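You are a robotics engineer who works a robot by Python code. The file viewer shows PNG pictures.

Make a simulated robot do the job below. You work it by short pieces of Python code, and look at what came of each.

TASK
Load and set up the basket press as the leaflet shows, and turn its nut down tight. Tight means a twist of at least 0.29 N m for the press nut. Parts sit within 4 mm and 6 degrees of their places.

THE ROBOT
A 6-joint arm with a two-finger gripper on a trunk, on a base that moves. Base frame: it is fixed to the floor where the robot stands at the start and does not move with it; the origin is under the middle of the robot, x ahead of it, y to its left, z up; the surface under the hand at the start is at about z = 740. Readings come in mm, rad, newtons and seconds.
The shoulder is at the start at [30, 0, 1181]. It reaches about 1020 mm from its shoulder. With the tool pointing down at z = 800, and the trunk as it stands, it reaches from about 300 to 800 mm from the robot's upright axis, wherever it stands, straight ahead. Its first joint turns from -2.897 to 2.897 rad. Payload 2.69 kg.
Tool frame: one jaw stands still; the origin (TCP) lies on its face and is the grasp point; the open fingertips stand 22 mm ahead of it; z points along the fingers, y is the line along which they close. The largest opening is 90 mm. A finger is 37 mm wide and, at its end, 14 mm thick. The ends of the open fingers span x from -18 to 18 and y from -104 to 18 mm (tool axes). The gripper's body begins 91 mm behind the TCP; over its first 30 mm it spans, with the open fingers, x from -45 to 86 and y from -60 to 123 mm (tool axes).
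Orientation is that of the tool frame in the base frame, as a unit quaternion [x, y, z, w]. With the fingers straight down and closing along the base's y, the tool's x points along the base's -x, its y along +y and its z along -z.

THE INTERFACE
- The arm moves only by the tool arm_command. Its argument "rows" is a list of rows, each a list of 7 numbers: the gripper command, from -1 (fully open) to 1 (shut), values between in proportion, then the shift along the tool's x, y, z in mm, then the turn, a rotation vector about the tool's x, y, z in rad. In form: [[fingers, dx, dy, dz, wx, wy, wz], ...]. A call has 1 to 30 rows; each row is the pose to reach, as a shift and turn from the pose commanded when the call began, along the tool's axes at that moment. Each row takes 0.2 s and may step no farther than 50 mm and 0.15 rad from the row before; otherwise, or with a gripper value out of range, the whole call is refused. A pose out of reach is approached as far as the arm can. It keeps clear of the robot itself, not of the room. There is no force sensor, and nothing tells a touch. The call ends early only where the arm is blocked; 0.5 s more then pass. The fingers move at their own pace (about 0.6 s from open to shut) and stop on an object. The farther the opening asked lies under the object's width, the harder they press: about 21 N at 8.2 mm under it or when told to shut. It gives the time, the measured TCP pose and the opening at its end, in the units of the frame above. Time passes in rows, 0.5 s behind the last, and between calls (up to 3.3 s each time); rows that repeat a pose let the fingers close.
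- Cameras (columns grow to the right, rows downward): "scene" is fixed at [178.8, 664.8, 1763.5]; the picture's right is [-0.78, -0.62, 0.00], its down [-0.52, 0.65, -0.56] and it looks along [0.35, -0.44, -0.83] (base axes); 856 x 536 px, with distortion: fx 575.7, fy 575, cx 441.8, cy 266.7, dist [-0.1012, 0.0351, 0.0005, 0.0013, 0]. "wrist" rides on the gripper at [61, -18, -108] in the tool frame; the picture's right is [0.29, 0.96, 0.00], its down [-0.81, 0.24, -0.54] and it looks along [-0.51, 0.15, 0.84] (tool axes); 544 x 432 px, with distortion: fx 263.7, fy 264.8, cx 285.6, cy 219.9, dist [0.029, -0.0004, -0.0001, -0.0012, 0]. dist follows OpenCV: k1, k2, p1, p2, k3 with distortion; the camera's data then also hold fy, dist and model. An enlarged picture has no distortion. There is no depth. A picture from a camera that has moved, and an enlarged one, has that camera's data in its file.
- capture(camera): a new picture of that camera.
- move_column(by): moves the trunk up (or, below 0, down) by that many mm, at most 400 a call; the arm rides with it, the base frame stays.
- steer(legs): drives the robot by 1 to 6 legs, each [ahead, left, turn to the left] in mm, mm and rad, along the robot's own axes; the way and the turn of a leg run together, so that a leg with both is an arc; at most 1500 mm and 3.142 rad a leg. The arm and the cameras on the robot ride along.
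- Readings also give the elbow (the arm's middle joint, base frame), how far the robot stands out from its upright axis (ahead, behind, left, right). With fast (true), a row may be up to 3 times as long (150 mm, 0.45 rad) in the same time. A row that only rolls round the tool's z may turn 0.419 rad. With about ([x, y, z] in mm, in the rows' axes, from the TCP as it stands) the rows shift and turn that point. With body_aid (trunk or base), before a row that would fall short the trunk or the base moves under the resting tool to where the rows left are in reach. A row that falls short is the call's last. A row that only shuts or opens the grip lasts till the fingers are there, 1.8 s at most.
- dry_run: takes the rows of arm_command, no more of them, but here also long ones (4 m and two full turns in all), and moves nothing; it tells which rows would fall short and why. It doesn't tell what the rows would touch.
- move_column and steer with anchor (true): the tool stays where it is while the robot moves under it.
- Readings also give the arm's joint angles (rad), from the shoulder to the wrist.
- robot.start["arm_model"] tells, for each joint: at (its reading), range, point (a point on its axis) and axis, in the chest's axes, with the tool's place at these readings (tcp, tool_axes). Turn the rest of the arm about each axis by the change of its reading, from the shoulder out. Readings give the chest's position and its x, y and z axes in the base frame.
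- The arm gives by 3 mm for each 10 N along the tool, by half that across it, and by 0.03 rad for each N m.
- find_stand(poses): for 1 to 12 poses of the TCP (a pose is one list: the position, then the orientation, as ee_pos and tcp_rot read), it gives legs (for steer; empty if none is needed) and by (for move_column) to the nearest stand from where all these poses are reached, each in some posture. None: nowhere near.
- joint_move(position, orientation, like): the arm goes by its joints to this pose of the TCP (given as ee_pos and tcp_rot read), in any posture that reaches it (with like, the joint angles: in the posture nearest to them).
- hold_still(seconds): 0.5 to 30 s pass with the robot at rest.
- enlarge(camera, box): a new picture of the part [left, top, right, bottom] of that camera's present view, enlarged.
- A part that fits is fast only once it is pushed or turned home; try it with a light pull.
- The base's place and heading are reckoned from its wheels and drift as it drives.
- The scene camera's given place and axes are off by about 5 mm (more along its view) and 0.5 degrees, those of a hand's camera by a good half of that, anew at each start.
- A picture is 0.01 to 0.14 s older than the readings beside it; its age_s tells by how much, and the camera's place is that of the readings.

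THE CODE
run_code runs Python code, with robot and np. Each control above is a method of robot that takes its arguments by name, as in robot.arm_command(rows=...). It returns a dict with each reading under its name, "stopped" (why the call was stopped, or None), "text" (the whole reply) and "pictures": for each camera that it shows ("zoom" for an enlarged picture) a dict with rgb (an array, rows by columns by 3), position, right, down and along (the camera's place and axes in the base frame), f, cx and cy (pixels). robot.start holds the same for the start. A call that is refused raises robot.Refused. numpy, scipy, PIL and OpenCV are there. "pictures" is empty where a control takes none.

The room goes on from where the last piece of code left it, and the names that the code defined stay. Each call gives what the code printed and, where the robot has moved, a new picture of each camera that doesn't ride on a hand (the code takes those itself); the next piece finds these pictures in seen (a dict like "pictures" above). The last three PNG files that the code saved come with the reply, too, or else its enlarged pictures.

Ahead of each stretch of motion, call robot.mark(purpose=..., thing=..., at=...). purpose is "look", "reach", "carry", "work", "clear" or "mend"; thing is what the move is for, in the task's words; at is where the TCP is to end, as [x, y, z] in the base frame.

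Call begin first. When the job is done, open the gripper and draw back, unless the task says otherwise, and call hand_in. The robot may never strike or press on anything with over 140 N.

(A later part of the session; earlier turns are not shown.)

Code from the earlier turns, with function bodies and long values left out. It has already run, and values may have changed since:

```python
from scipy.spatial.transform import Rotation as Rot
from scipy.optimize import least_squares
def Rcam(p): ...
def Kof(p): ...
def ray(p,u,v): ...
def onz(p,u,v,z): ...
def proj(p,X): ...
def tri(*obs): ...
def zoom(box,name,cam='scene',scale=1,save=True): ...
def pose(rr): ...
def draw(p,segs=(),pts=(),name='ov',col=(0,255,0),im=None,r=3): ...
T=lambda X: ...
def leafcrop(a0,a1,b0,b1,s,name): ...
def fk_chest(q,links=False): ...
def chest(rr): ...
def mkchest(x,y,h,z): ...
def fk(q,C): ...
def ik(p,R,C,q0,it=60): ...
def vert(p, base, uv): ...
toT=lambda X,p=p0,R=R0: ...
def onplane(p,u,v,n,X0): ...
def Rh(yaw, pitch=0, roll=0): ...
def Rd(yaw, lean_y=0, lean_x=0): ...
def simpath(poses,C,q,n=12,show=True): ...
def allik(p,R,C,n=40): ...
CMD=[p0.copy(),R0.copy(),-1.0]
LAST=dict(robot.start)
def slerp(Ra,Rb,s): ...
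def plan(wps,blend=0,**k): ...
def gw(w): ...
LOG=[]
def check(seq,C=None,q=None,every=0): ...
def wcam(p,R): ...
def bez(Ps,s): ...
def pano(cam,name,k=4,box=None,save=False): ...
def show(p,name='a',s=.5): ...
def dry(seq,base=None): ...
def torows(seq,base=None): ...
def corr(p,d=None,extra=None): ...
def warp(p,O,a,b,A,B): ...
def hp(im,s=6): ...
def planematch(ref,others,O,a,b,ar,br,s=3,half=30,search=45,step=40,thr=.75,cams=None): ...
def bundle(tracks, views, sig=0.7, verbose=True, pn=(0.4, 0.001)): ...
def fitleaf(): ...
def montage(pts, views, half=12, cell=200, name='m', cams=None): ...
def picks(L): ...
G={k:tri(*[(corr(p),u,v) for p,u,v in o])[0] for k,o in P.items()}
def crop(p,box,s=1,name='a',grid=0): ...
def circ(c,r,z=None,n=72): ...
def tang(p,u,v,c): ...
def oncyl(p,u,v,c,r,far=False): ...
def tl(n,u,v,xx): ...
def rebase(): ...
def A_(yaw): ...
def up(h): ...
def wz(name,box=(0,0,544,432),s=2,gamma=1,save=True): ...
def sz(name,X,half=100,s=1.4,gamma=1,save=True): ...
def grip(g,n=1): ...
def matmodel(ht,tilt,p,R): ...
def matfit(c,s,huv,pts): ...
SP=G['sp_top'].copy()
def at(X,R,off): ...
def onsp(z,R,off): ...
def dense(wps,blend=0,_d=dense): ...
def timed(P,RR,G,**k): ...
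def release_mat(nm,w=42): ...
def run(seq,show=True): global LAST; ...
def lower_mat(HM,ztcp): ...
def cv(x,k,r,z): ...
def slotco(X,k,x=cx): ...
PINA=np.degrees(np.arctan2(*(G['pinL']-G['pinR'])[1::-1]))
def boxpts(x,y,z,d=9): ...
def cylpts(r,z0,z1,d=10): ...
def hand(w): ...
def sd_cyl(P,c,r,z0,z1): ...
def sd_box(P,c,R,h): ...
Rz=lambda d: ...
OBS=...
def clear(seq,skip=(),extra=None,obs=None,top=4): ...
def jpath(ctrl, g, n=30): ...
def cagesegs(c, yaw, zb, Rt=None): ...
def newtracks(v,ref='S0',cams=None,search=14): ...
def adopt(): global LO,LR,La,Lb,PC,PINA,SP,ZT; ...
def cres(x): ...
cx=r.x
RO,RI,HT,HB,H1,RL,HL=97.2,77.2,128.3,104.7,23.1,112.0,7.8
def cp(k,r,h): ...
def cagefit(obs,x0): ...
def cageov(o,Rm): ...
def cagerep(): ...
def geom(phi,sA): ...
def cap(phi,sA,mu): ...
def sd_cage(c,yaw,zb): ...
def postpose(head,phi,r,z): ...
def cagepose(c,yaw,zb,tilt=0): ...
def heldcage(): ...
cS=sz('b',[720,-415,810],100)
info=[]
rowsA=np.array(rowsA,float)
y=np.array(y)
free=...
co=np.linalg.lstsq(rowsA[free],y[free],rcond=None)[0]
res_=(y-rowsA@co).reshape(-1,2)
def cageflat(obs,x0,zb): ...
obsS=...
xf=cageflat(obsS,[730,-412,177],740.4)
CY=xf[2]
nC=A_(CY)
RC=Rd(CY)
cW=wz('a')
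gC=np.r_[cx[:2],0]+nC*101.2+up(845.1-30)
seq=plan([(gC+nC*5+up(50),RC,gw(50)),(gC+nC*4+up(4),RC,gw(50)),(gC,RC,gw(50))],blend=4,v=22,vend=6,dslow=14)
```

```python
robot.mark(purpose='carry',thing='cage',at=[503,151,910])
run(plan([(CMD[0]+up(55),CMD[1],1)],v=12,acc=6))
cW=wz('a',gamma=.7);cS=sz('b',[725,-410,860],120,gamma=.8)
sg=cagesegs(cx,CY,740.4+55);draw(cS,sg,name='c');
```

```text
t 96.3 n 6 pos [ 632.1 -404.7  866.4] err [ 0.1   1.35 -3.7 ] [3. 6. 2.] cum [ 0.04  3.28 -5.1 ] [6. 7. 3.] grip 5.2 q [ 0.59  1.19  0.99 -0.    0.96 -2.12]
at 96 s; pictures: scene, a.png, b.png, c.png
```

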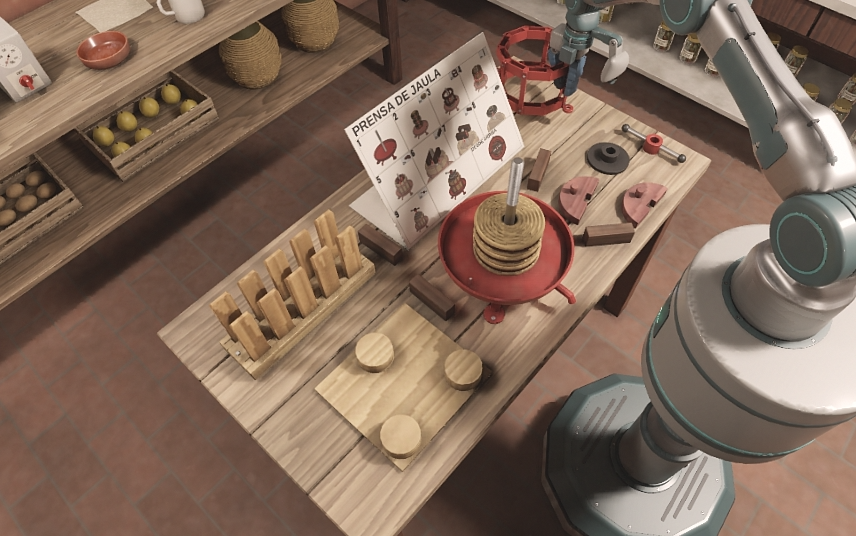

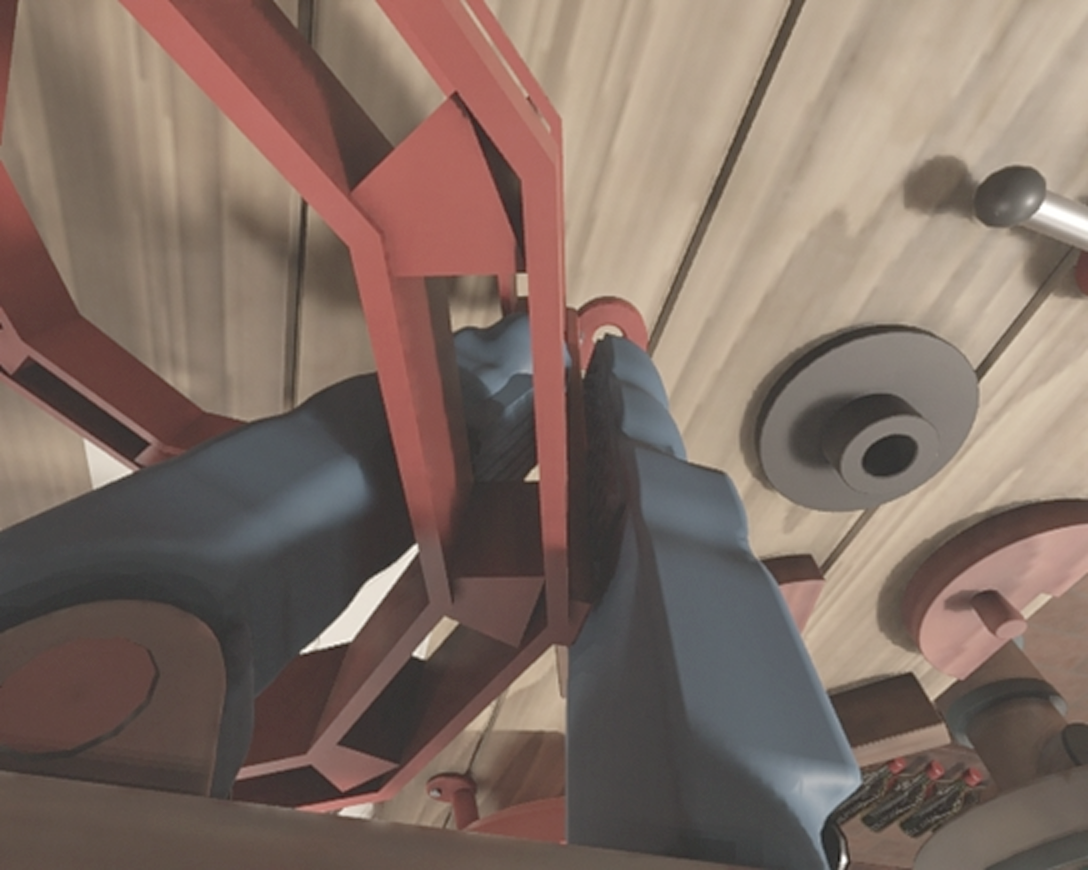

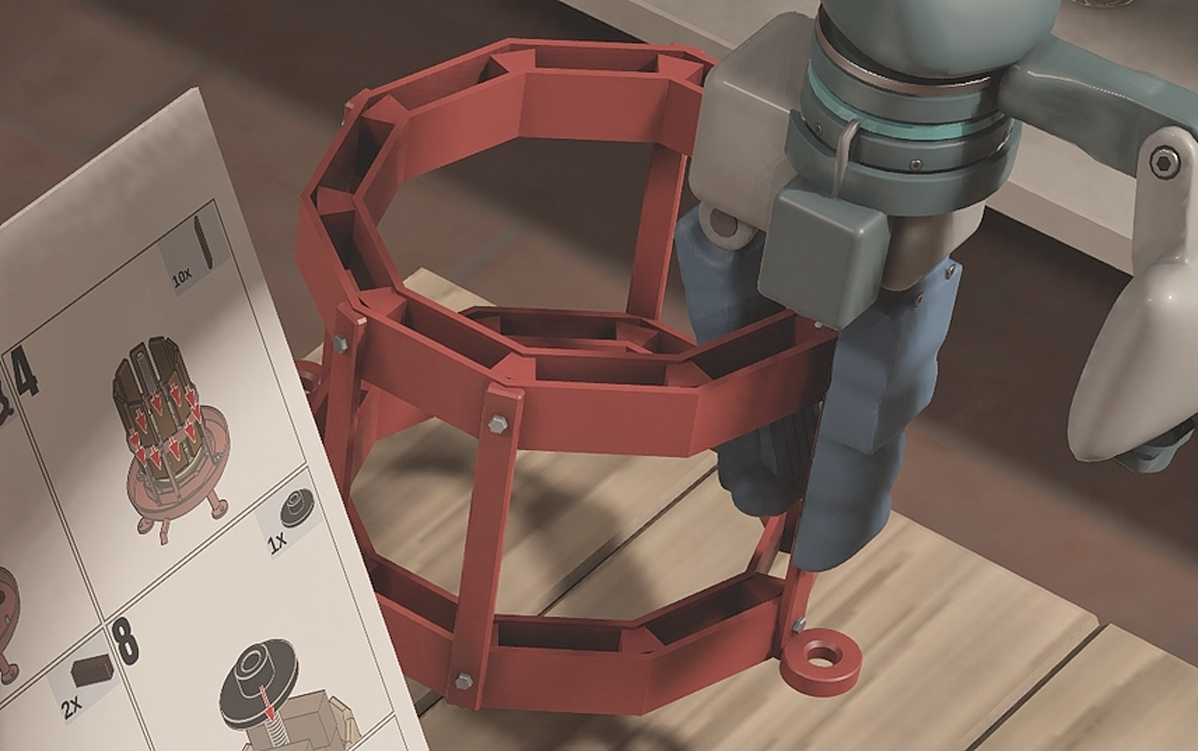

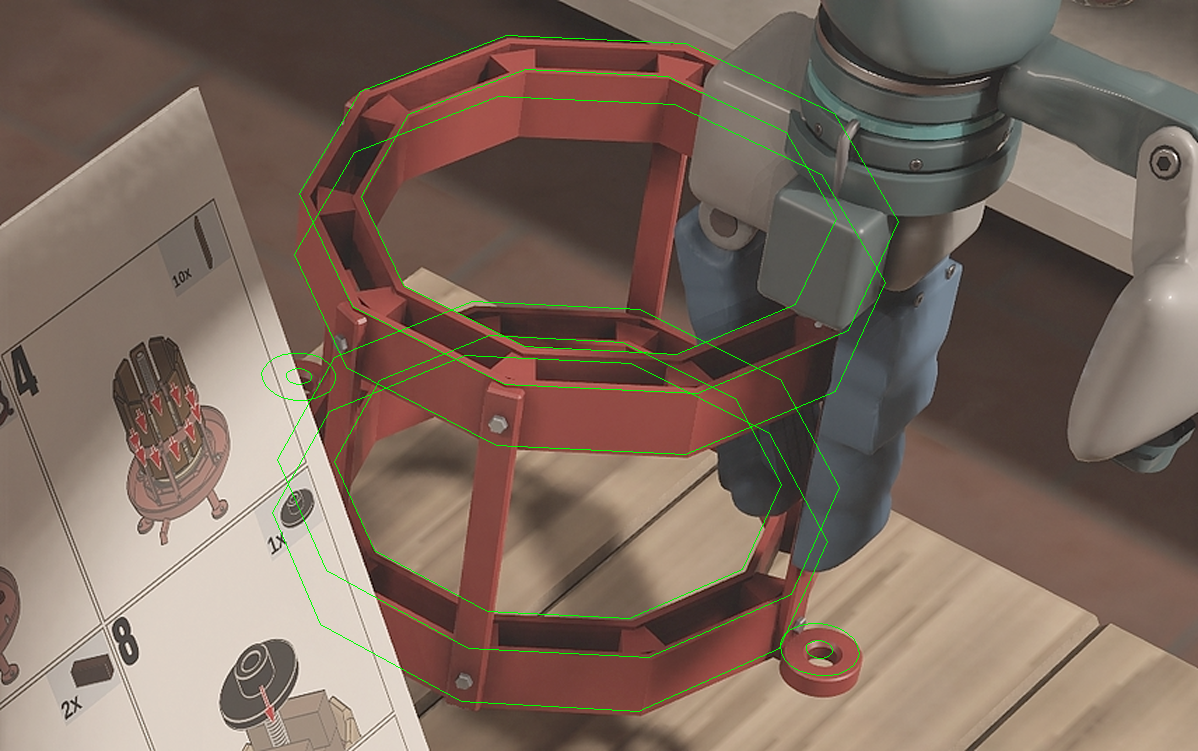

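```python
o,Rm=cagefit([(cS,(0,RL,HL),(824,653)),(cS,(1,RO,0),(641,715)),(cS,(1,RO,H1),(649,659)),(cS,(1,RO,HT),(698,395)),(cS,(1,RO,HB),(688,457)),(cS,(4,RO,HT),(301,196)),(cS,(6,RO,HT),(508,39)),(cS,(6,RI,HB),(518,137)),(cS,(6,RI,HT),(526,73)),(cS,(7,RI,HT),(671,78)),
 (cW,(9,RI,HT),(349,247)),(cW,(9,RO,HT),(553,167)),(cW,(0,RI,HT),(428,606)),(cW,(4,RI,0),(77,315)),(cW,(3,RI,0),(208,413))],[733,-410,795,177,0,0])
p,R=pose(LAST);CT_o=(o-p)@R;CT_R=R.T@Rm;print(CT_o,CT_R)
rebase()
WP=[cagepose([715,-408],176,900)+(1,),cagepose([650,-385],168,1070)+(1,),cagepose([545,-185],130,1095)+(1,),cagepose([500,20],92,1088)+(1,),cagepose(SP,PINA,1065)+(1,),cagepose(SP,PINA,925)+(1,)]
seq=plan(WP,blend=45,v=32,acc=7);check(seq);clear(seq,extra=heldcage(),top=6)
run(plan(WP[:3],blend=45,v=30,acc=6))
if abs(LAST['grip_width']-5.2)<1.5:
    seq=plan(WP[3:],blend=40,v=30,acc=6);clear(seq,extra=heldcage());run(seq)
p,R=pose(LAST);o=p+R@CT_o;Rm=R@CT_R;print(o,Rot.from_matrix(Rm).as_euler('ZYX',degrees=True))
cW=wz('a',gamma=.8);cS=sz('b',o+up(0),150,gamma=.8)
draw(cW,cageov(o,Rm)+[circ(G['pinL'],2)],name='a');draw(cS,cageov(o,Rm),name='b');
```

```text
cage [ 730.64 -408.52  795.76  177.37   -0.44   -0.35] res 4.7
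[ -0.17 -99.02  70.07] [[-0.  1.  0.]
 [ 1.  0. -0.]
 [-0.  0. -1.]]
n 34 ik err 0.0000 max dq [0.07 0.07 0.09 0.   0.07 0.16] qmin [-0.32  0.19  0.99 -0.01  0.64 -2.12] qmax [ 0.6   1.19  1.97 -0.    1.14  0.38] end [-0.32  0.53  1.97 -0.01  0.64  0.38]
clearance [(('palm', 'spindle'), 26.4, 33), (('jaw', 'spindle'), 26.5, 33), (('held', 'spindle'), 30.9, 24), (('held', 'mats'), 32.8, 33), (('held', 'leaflet'), 36.2, 5), (('held', 'table'), 59.2, 0)]
t 101.6 n 23 pos [ 479.6 -109.4 1165.7] err [-1.44 -0.17  0.83] [ 5. -5.  1.] cum [-0.07  1.01 -1.49] [11.  2.  3.] grip 5.2 q [ 0.24  0.2   1.93  0.01  1.   -0.95]
clearance [(('palm', 'spindle'), 26.4, 17), (('jaw', 'spindle'), 26.5, 17), (('held', 'spindle'), 30.8, 7), (('held', 'mats'), 32.8, 17)]
t 106.0 n 18 pos [502.5 150.3 996.3] err [-0.19  1.71  1.43] [  2. -13.   1.] cum [-0.78  3.91  0.4 ] [ 7. -6.  4.] grip 5.2 q [-0.31  0.52  1.99 -0.    0.62  0.36]
[498.23  51.39 926.21] [86.82 -0.13 -0.76]
at 106 s; pictures: scene, a.png, b.png
```

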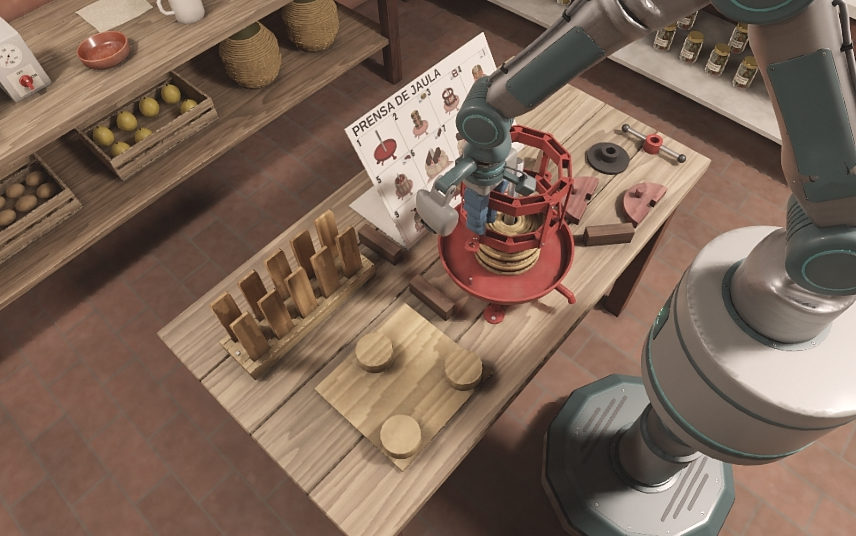

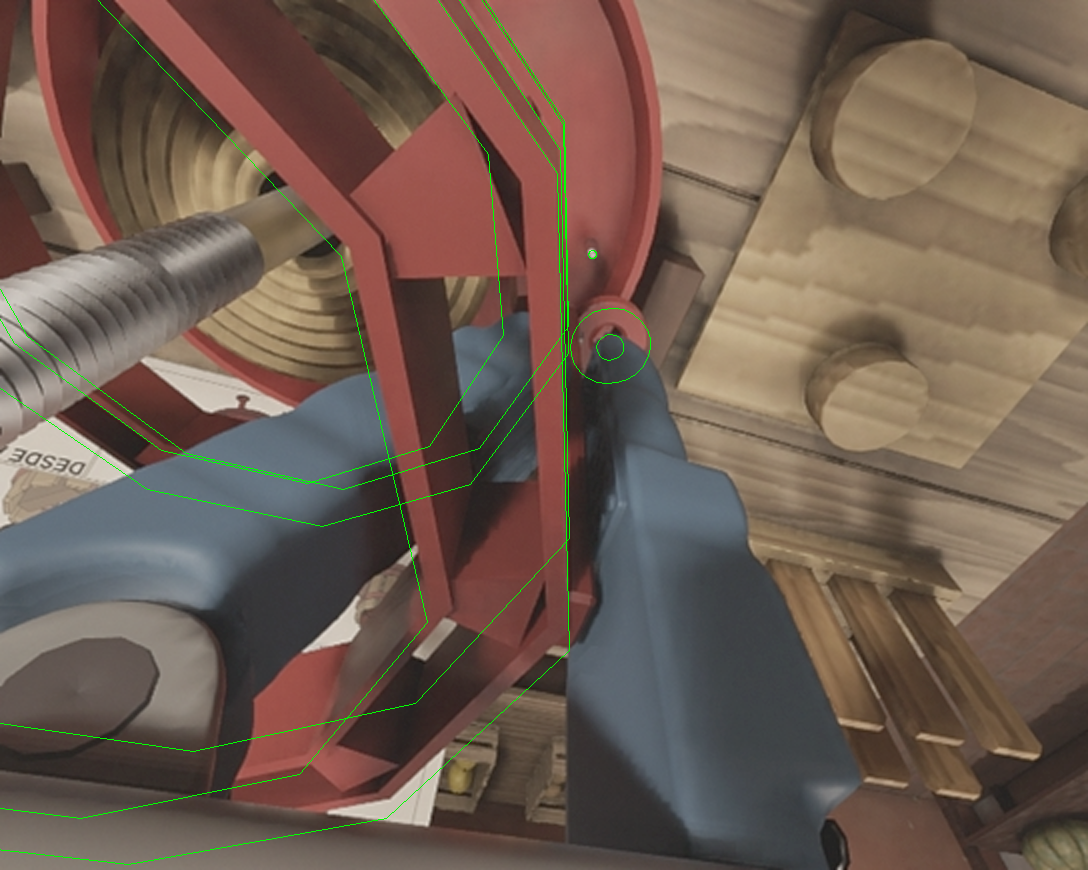

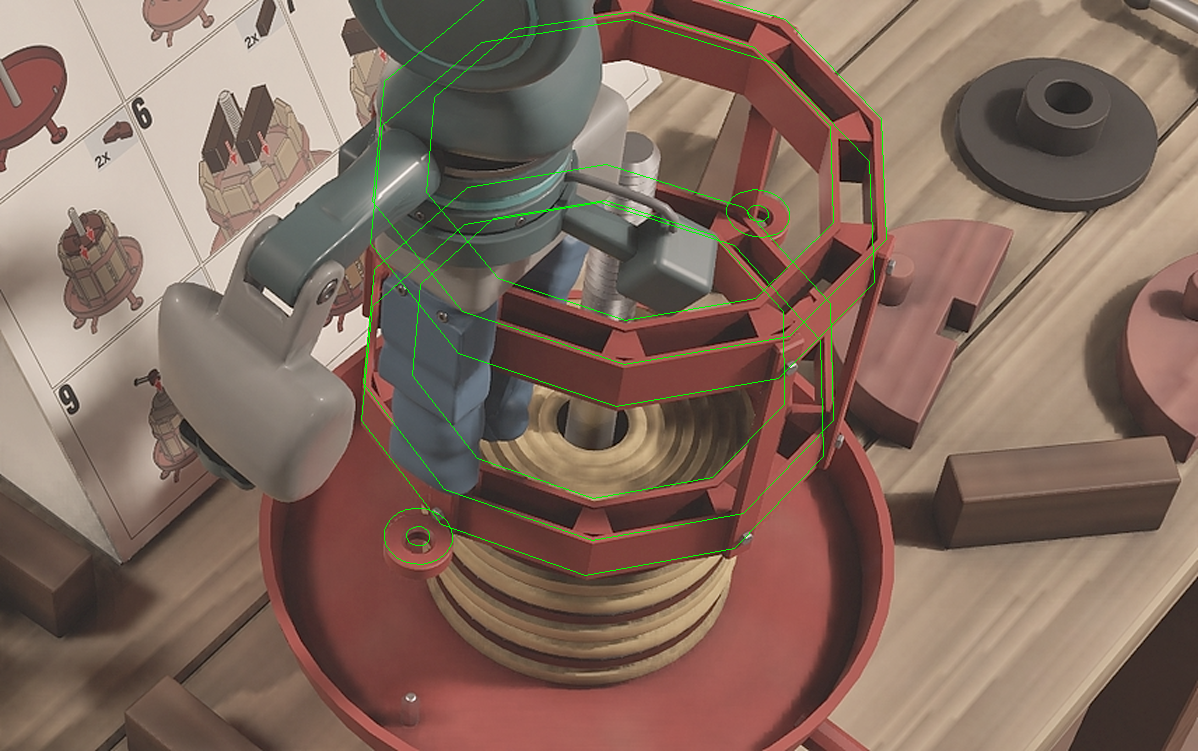

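```python
cS=sz('b',o+up(45),105,s=1.6,gamma=.8);cW=wz('a',(245,105,365,200),gamma=.7);cW2=wz('c',(0,0,340,420),gamma=.7)
```

```text
at 106 s; pictures: b.png, a.png, c.png
```

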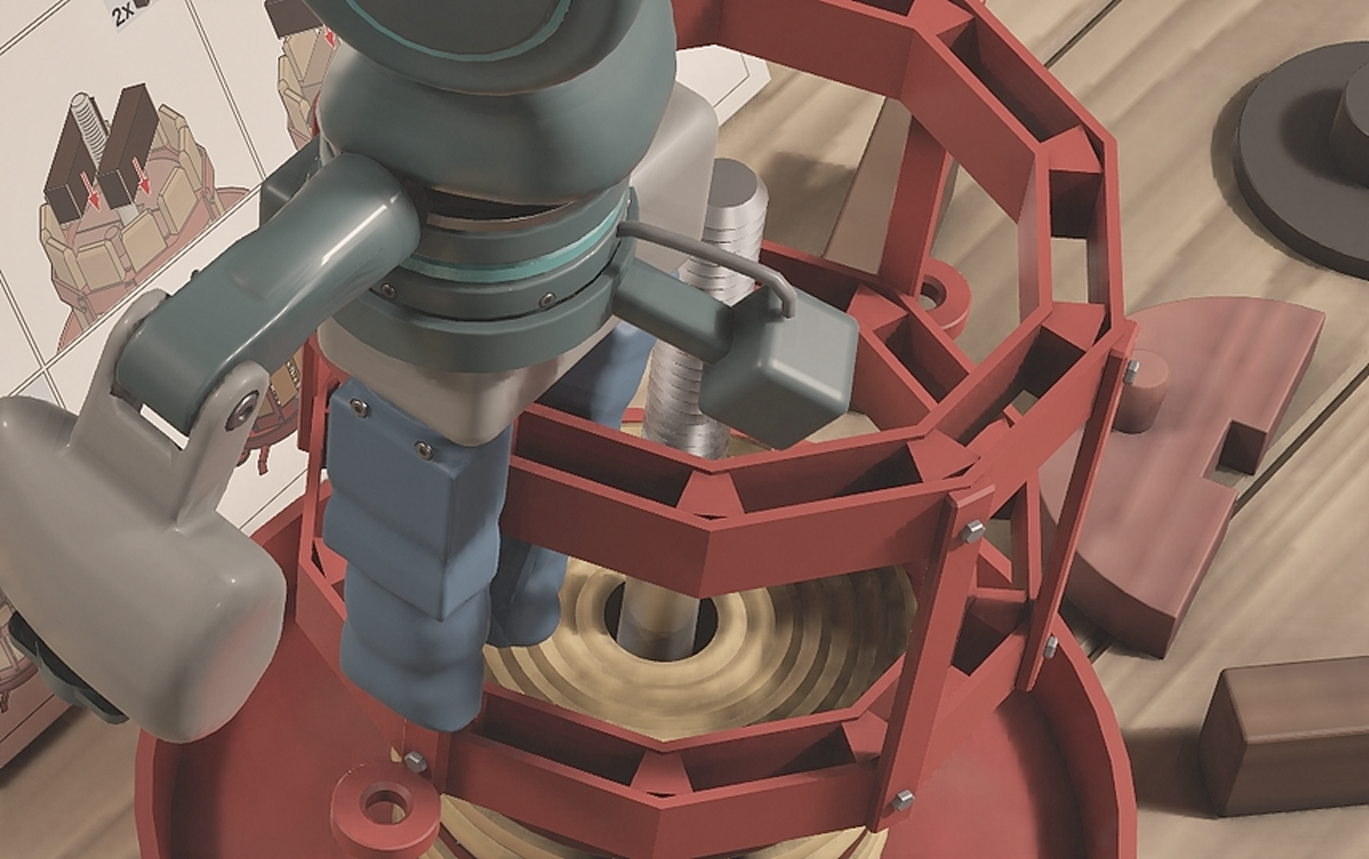

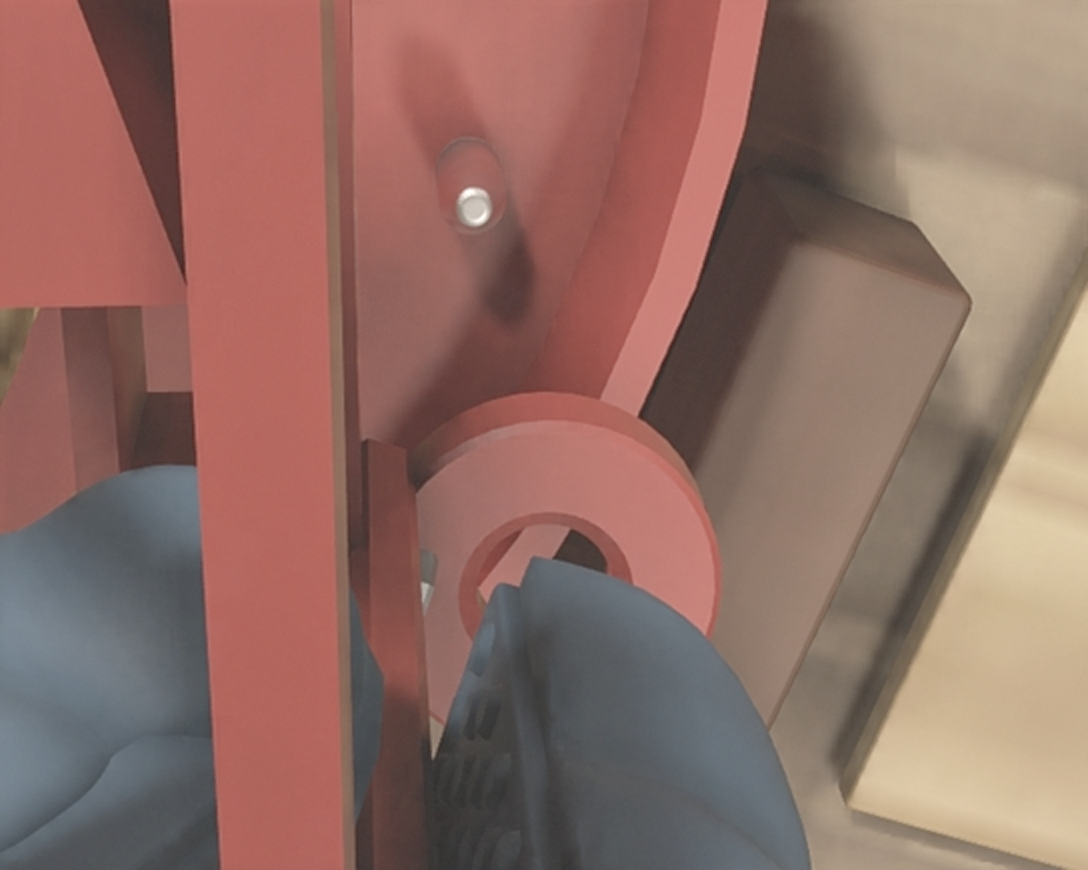

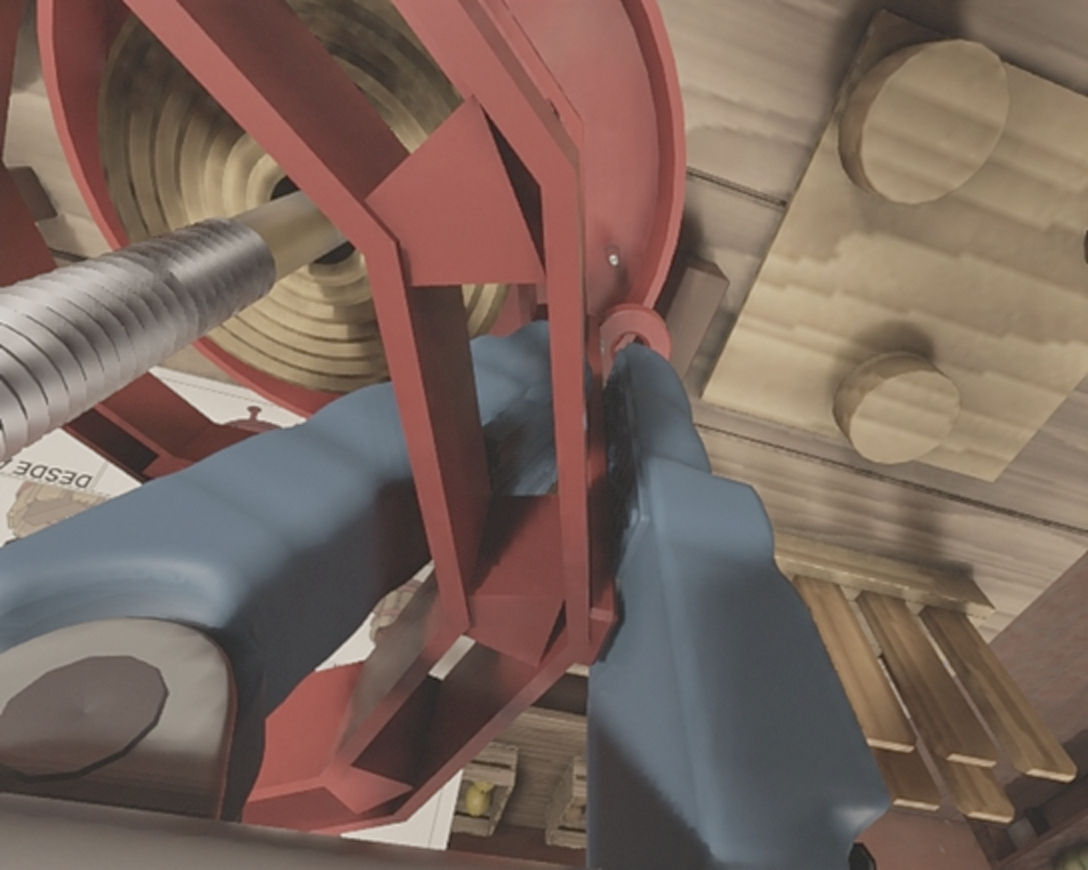

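```python
print('pin residual',proj(cW,G['pinL'])[0]-(474,207),'px per mm',cW['f']/300)
ob=[(cS,(0,RL,HL),(386,802)),(cS,(5,RL,HL),(925,295)),(cS,(9,RO,HT),(710,532)),(cS,(9,RO,HB),(700,597)),(cS,(9,RO,H1),(661,811)),(cS,(9,RI,HT),(713,457)),(cS,(9,RI,H1),(663,741)),(cS,(6,RO,HT),(1116,139)),(cS,(6,RI,HT),(1036,152)),(cS,(6,RI,HB),(1018,222)),(cS,(5,RI,HT),(912,30)),(cS,(5,RI,HB),(900,100)),(cS,(7,RI,HT),(1040,303)),(cS,(8,RI,HT),(917,424)),(cS,(1,RO,0),(297,620))]
o1,R1_=cagefit(ob,np.r_[o,87,0,0])
def scaled(c,k):
    q=dict(c);q['f']=c['f']*k;q['cx']=c['cx']*k;q['cy']=c['cy']*k;return q
o,Rm=cagefit(ob+[(scaled(cW,.4),(0,RL,HL),(548*.4,598*.4)),(scaled(cW2,.7),(9,RI,HT),(363*.7,255*.7)),(scaled(cW2,.7),(9,RO,HT),(575*.7,172*.7)),(scaled(cW2,.7),(0,RI,HT),(447*.7,627*.7))],np.r_[o,87,0,0])
p,R=pose(LAST);print('old far lug',p+R@(CT_o+CT_R@cp(5,RL,0)),'scene only',o1+R1_@cp(5,RL,0),'both',o+Rm@cp(5,RL,0),'pinR',G['pinR'])
print('near lug',o1+R1_@cp(0,RL,0),o+Rm@cp(0,RL,0),G['pinL'])
CT_o=(o-p)@R;CT_R=R.T@Rm;print(CT_o)
u_=A_(PINA)
def farpose(dz,th,dr=0,dl=0):
    # far lug's lower hole centre dz above the floor, dr toward the near side; near side raised by th degrees
    Rc=Rz(PINA)@Rot.from_euler('y',-th,degrees=True).as_matrix();L=np.r_[G['pinR'][:2],801.5+dz]+u_*dr+A_(PINA+90)*dl
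    oc=L-Rc@cp(5,RL,0);R=Rc@CT_R.T;return oc-R@CT_o,R
def ringgap(pR):
    p,R=pR;Rc=R@CT_R;oc=p+R@CT_o;out=[]
    for k0,k1 in[(-1,1),(4,6)]:
        P=np.vstack([np.linspace(cp(k,RI,h),cp(k+1,RI,h),12) for k in range(k0,k1) for h in(0,12,H1)])@Rc.T+oc
        k=P[:,2]<899;out.append(round(float((np.linalg.norm(P[k,:2]-SP[:2],axis=1)-68).min()),1) if k.any() else None)
    return out
for a_ in[(110,0),(70,0),(60,2),(45,6),(30,9,2),(22,11,1),(18,12),(13,12),(10,12),(13,13.5)]:
    pR=farpose(*a_);J=hand(5.2)['jaw']@pR[1].T+pR[0];print(a_,pR[0].round(1),'ring gap near/far',ringgap(pR),'jaw-mats %.1f'%sd_cyl(J,SP,68,800,901).min(),'open %.1f'%sd_cyl(hand(30)['jaw']@pR[1].T+pR[0],SP,68,800,901).min(),'palm-spindle %.1f'%OBS['spindle'](hand(5)['palm']@pR[1].T+pR[0]).min())
```

```text
pin residual [2.17 3.45] px per mm 7.981333333333334
cage [497.35  52.04 924.67  86.89  -0.26  -0.32] res 3.4
cage [497.82  51.05 923.74  86.96  -0.09  -0.46] res 3.7
old far lug [492.01 -60.44 925.95] scene only [491.28 -59.8  924.16] both [491.88 -60.8  923.57] pinR [491.02 -62.42 817.16]
near lug [503.43 163.87 925.17] [503.77 162.89 923.92] [503.75 161.39 817.08]
[  0.24 -99.38  72.53]
(110, 0) [503.  148.7 983.9] ring gap near/far [None, None] jaw-mats 58.8 open 56.5 palm-spindle 26.4
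(70, 0) [503.  148.7 943.9] ring gap near/far [5.3, 5.6] jaw-mats 20.4 open 16.5 palm-spindle 26.4
(60, 2) [502.8 146.1 941.2] ring gap near/far [4.4, 5.6] jaw-mats 16.6 open 12.0 palm-spindle 20.0
(45, 6) [502.5 140.  940.6] ring gap near/far [2.0, 5.8] jaw-mats 13.1 open 8.0 palm-spindle 5.5
(30, 9, 2) [502.3 136.8 936.1] ring gap near/far [1.6, 4.2] jaw-mats 7.3 open 1.0 palm-spindle -3.3
(22, 11, 1) [502.1 132.  934.9] ring gap near/far [-1.2, 5.4] jaw-mats 5.3 open -1.7 palm-spindle -7.1
(18, 12) [501.9 129.1 934.3] ring gap near/far [-3.1, 6.5] jaw-mats 4.4 open -3.1 palm-spindle -10.8
(13, 12) [501.9 129.1 929.3] ring gap near/far [-3.1, 6.5] jaw-mats -0.6 open -8.1 palm-spindle -10.8
(10, 12) [501.9 129.1 926.3] ring gap near/far [-3.1, 6.5] jaw-mats -3.6 open -11.1 palm-spindle -10.8
(13, 13.5) [501.7 126.  934.3] ring gap near/far [-4.7, 6.7] jaw-mats 3.9 open -4.3 palm-spindle -10.1
at 106 s; pictures: none, as the robot has not moved
```

```python
rebase()
WP=[farpose(105,0)+(1,),farpose(70,1)+(1,),farpose(41,4,-2)+(1,)]
for w in WP:print(w[0],ringgap(w[:2]))
seq=plan(WP,blend=10,v=10,acc=4,vend=5,dslow=10);check(seq);clear(seq);run(seq)
p,R=pose(LAST);o=p+R@CT_o;Rm=R@CT_R;print('far lug',o+Rm@cp(5,RL,0),'near',o+Rm@cp(0,RL,0))
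cS=sz('b',o+up(45),125,s=1.6,gamma=.8);cW=wz('a',(150,110,350,330),gamma=.5)
draw(cS,cageov(o,Rm),name='c');
```

```text
[503.   148.72 978.91] [None, None]
[502.93 147.42 947.59] [4.9, 5.6]
[502.57 141.16 929.48] [1.4, 7.6]
n 10 ik err 0.0000 max dq [0.01 0.02 0.01 0.03 0.02 0.04] qmin [-0.31  0.53  1.98 -0.    0.46  0.18] qmax [-0.26  0.65  2.01  0.15  0.62  0.36] end [-0.26  0.65  2.01  0.15  0.46  0.18]
clearance [(('jaw', 'mats'), 2.9, 9), (('palm', 'spindle'), 10.7, 9), (('jaw', 'spindle'), 11.0, 9), (('fix', 'mats'), 24.2, 9)]
t 108.5 n 10 pos [504.2 140.5 929.6] err [ 1.63 -0.66  0.12] [-10.   6.  -2.] cum [1.3  3.73 0.45] [-3.  0.  2.] grip 5.2 q [-0.26  0.64  2.01  0.12  0.47  0.21]
far lug [491.55 -65.93 844.81] near [504.8  157.28 858.06]
at 109 s; pictures: scene, b.png, a.png, c.png
```

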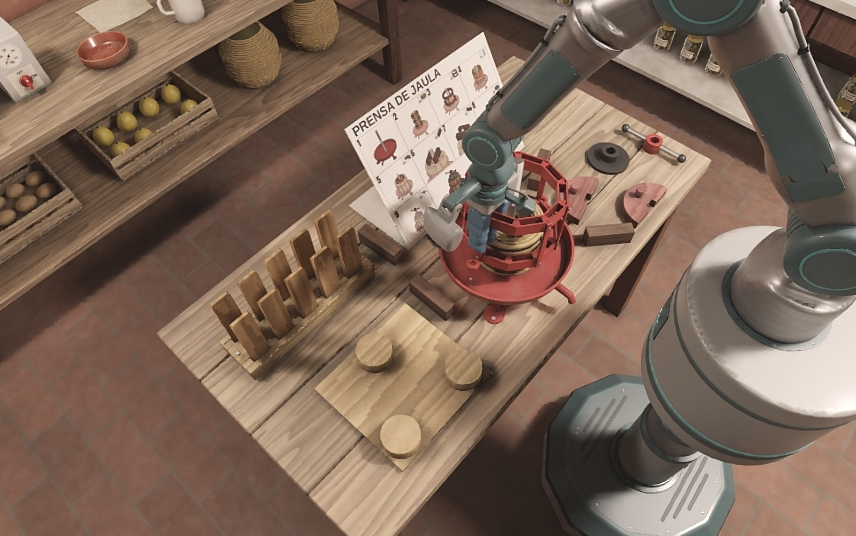

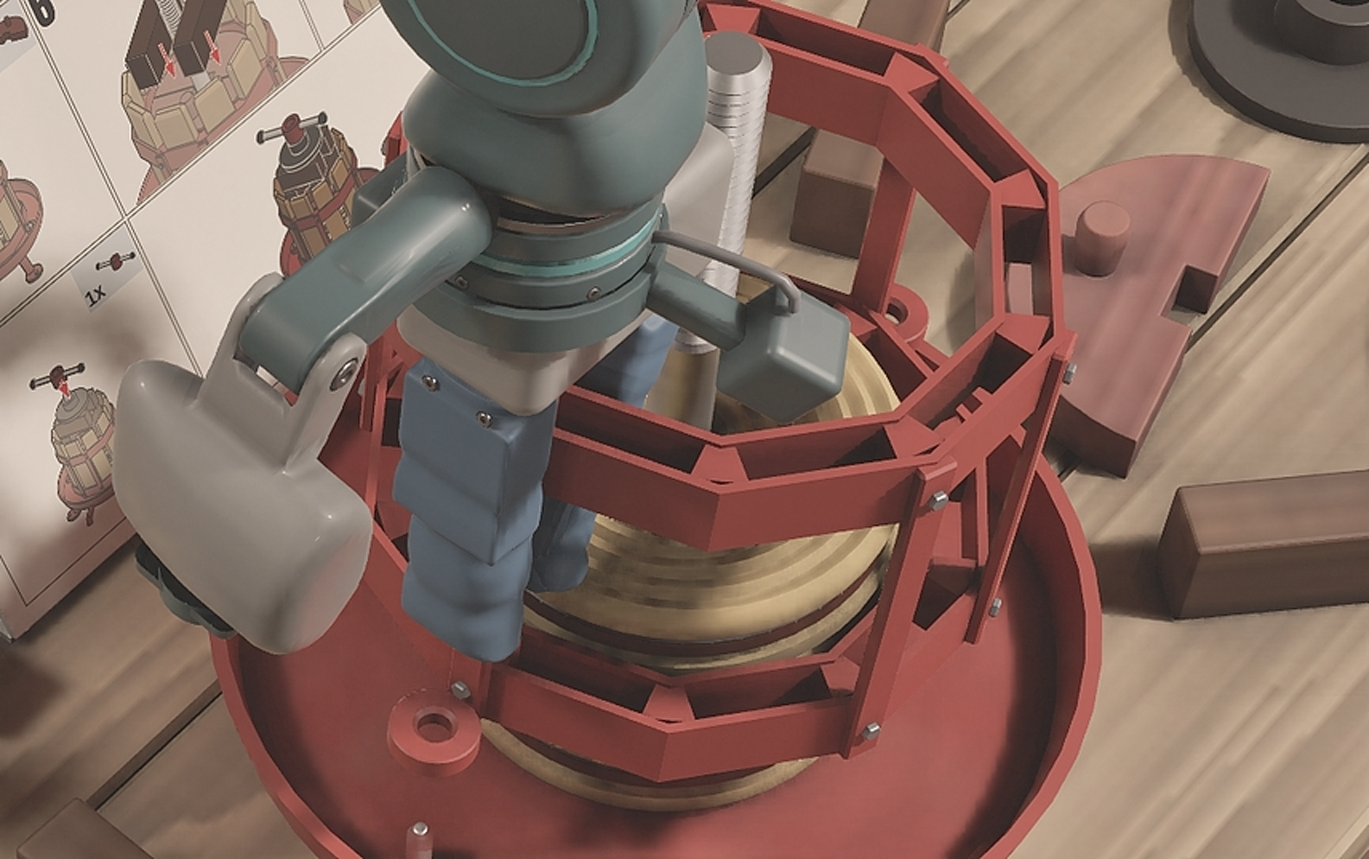

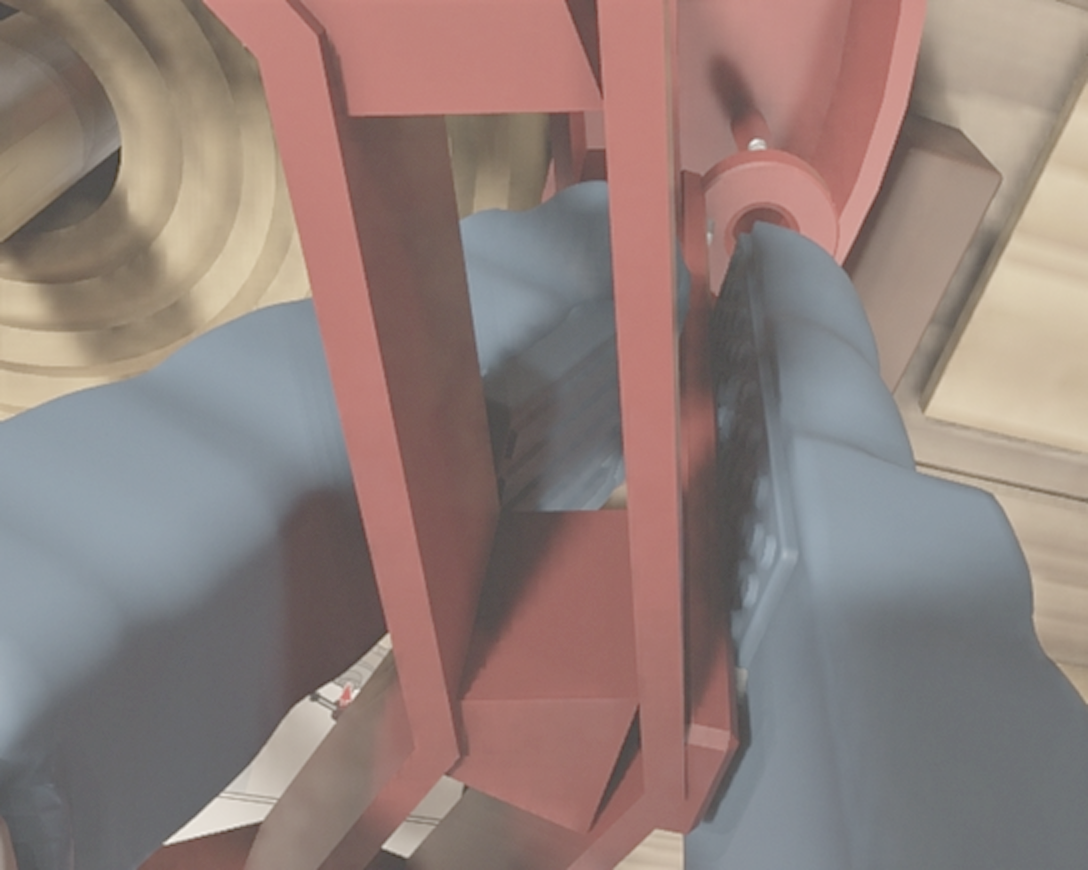

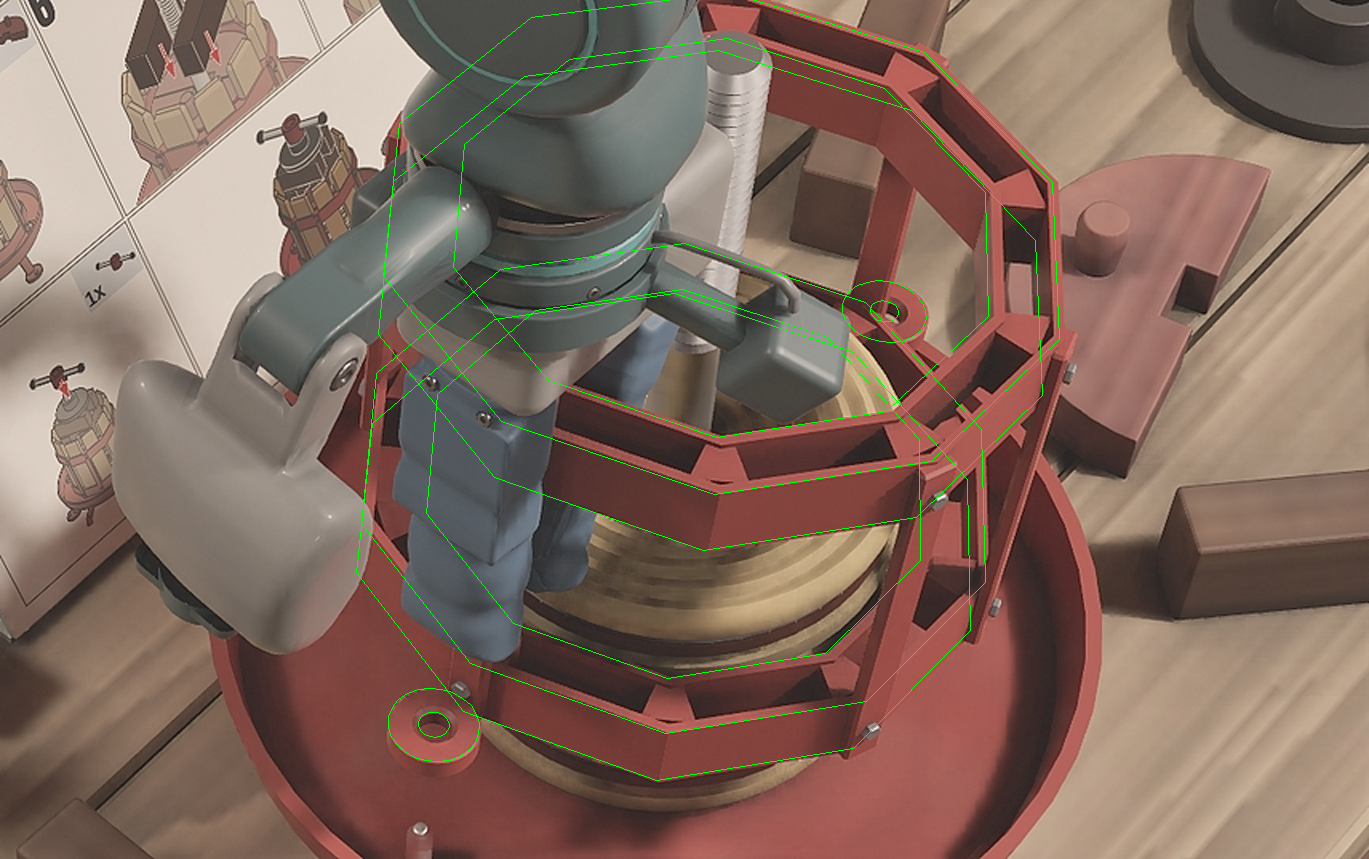

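```python
robot.mark(purpose='carry',thing='cage',at=CMD[0].round().tolist())
grip(gw(12))
cS=sz('b',o+up(45),125,s=1.6,gamma=.8);cW=wz('a',(150,110,350,330),gamma=.5)
draw(cS,cageov(o,Rm),name='c');
```

```text
t 109.5 n 1 pos [503.3 137.4 925.6] err [ 0.73 -3.76 -3.88] [18.  8. -4.] cum [ 0.4   0.63 -3.55] [25.  1.  0.] grip 15.4 q [-0.24  0.65  2.01  0.19  0.46  0.14]
at 109 s; pictures: scene, b.png, a.png, c.png
```

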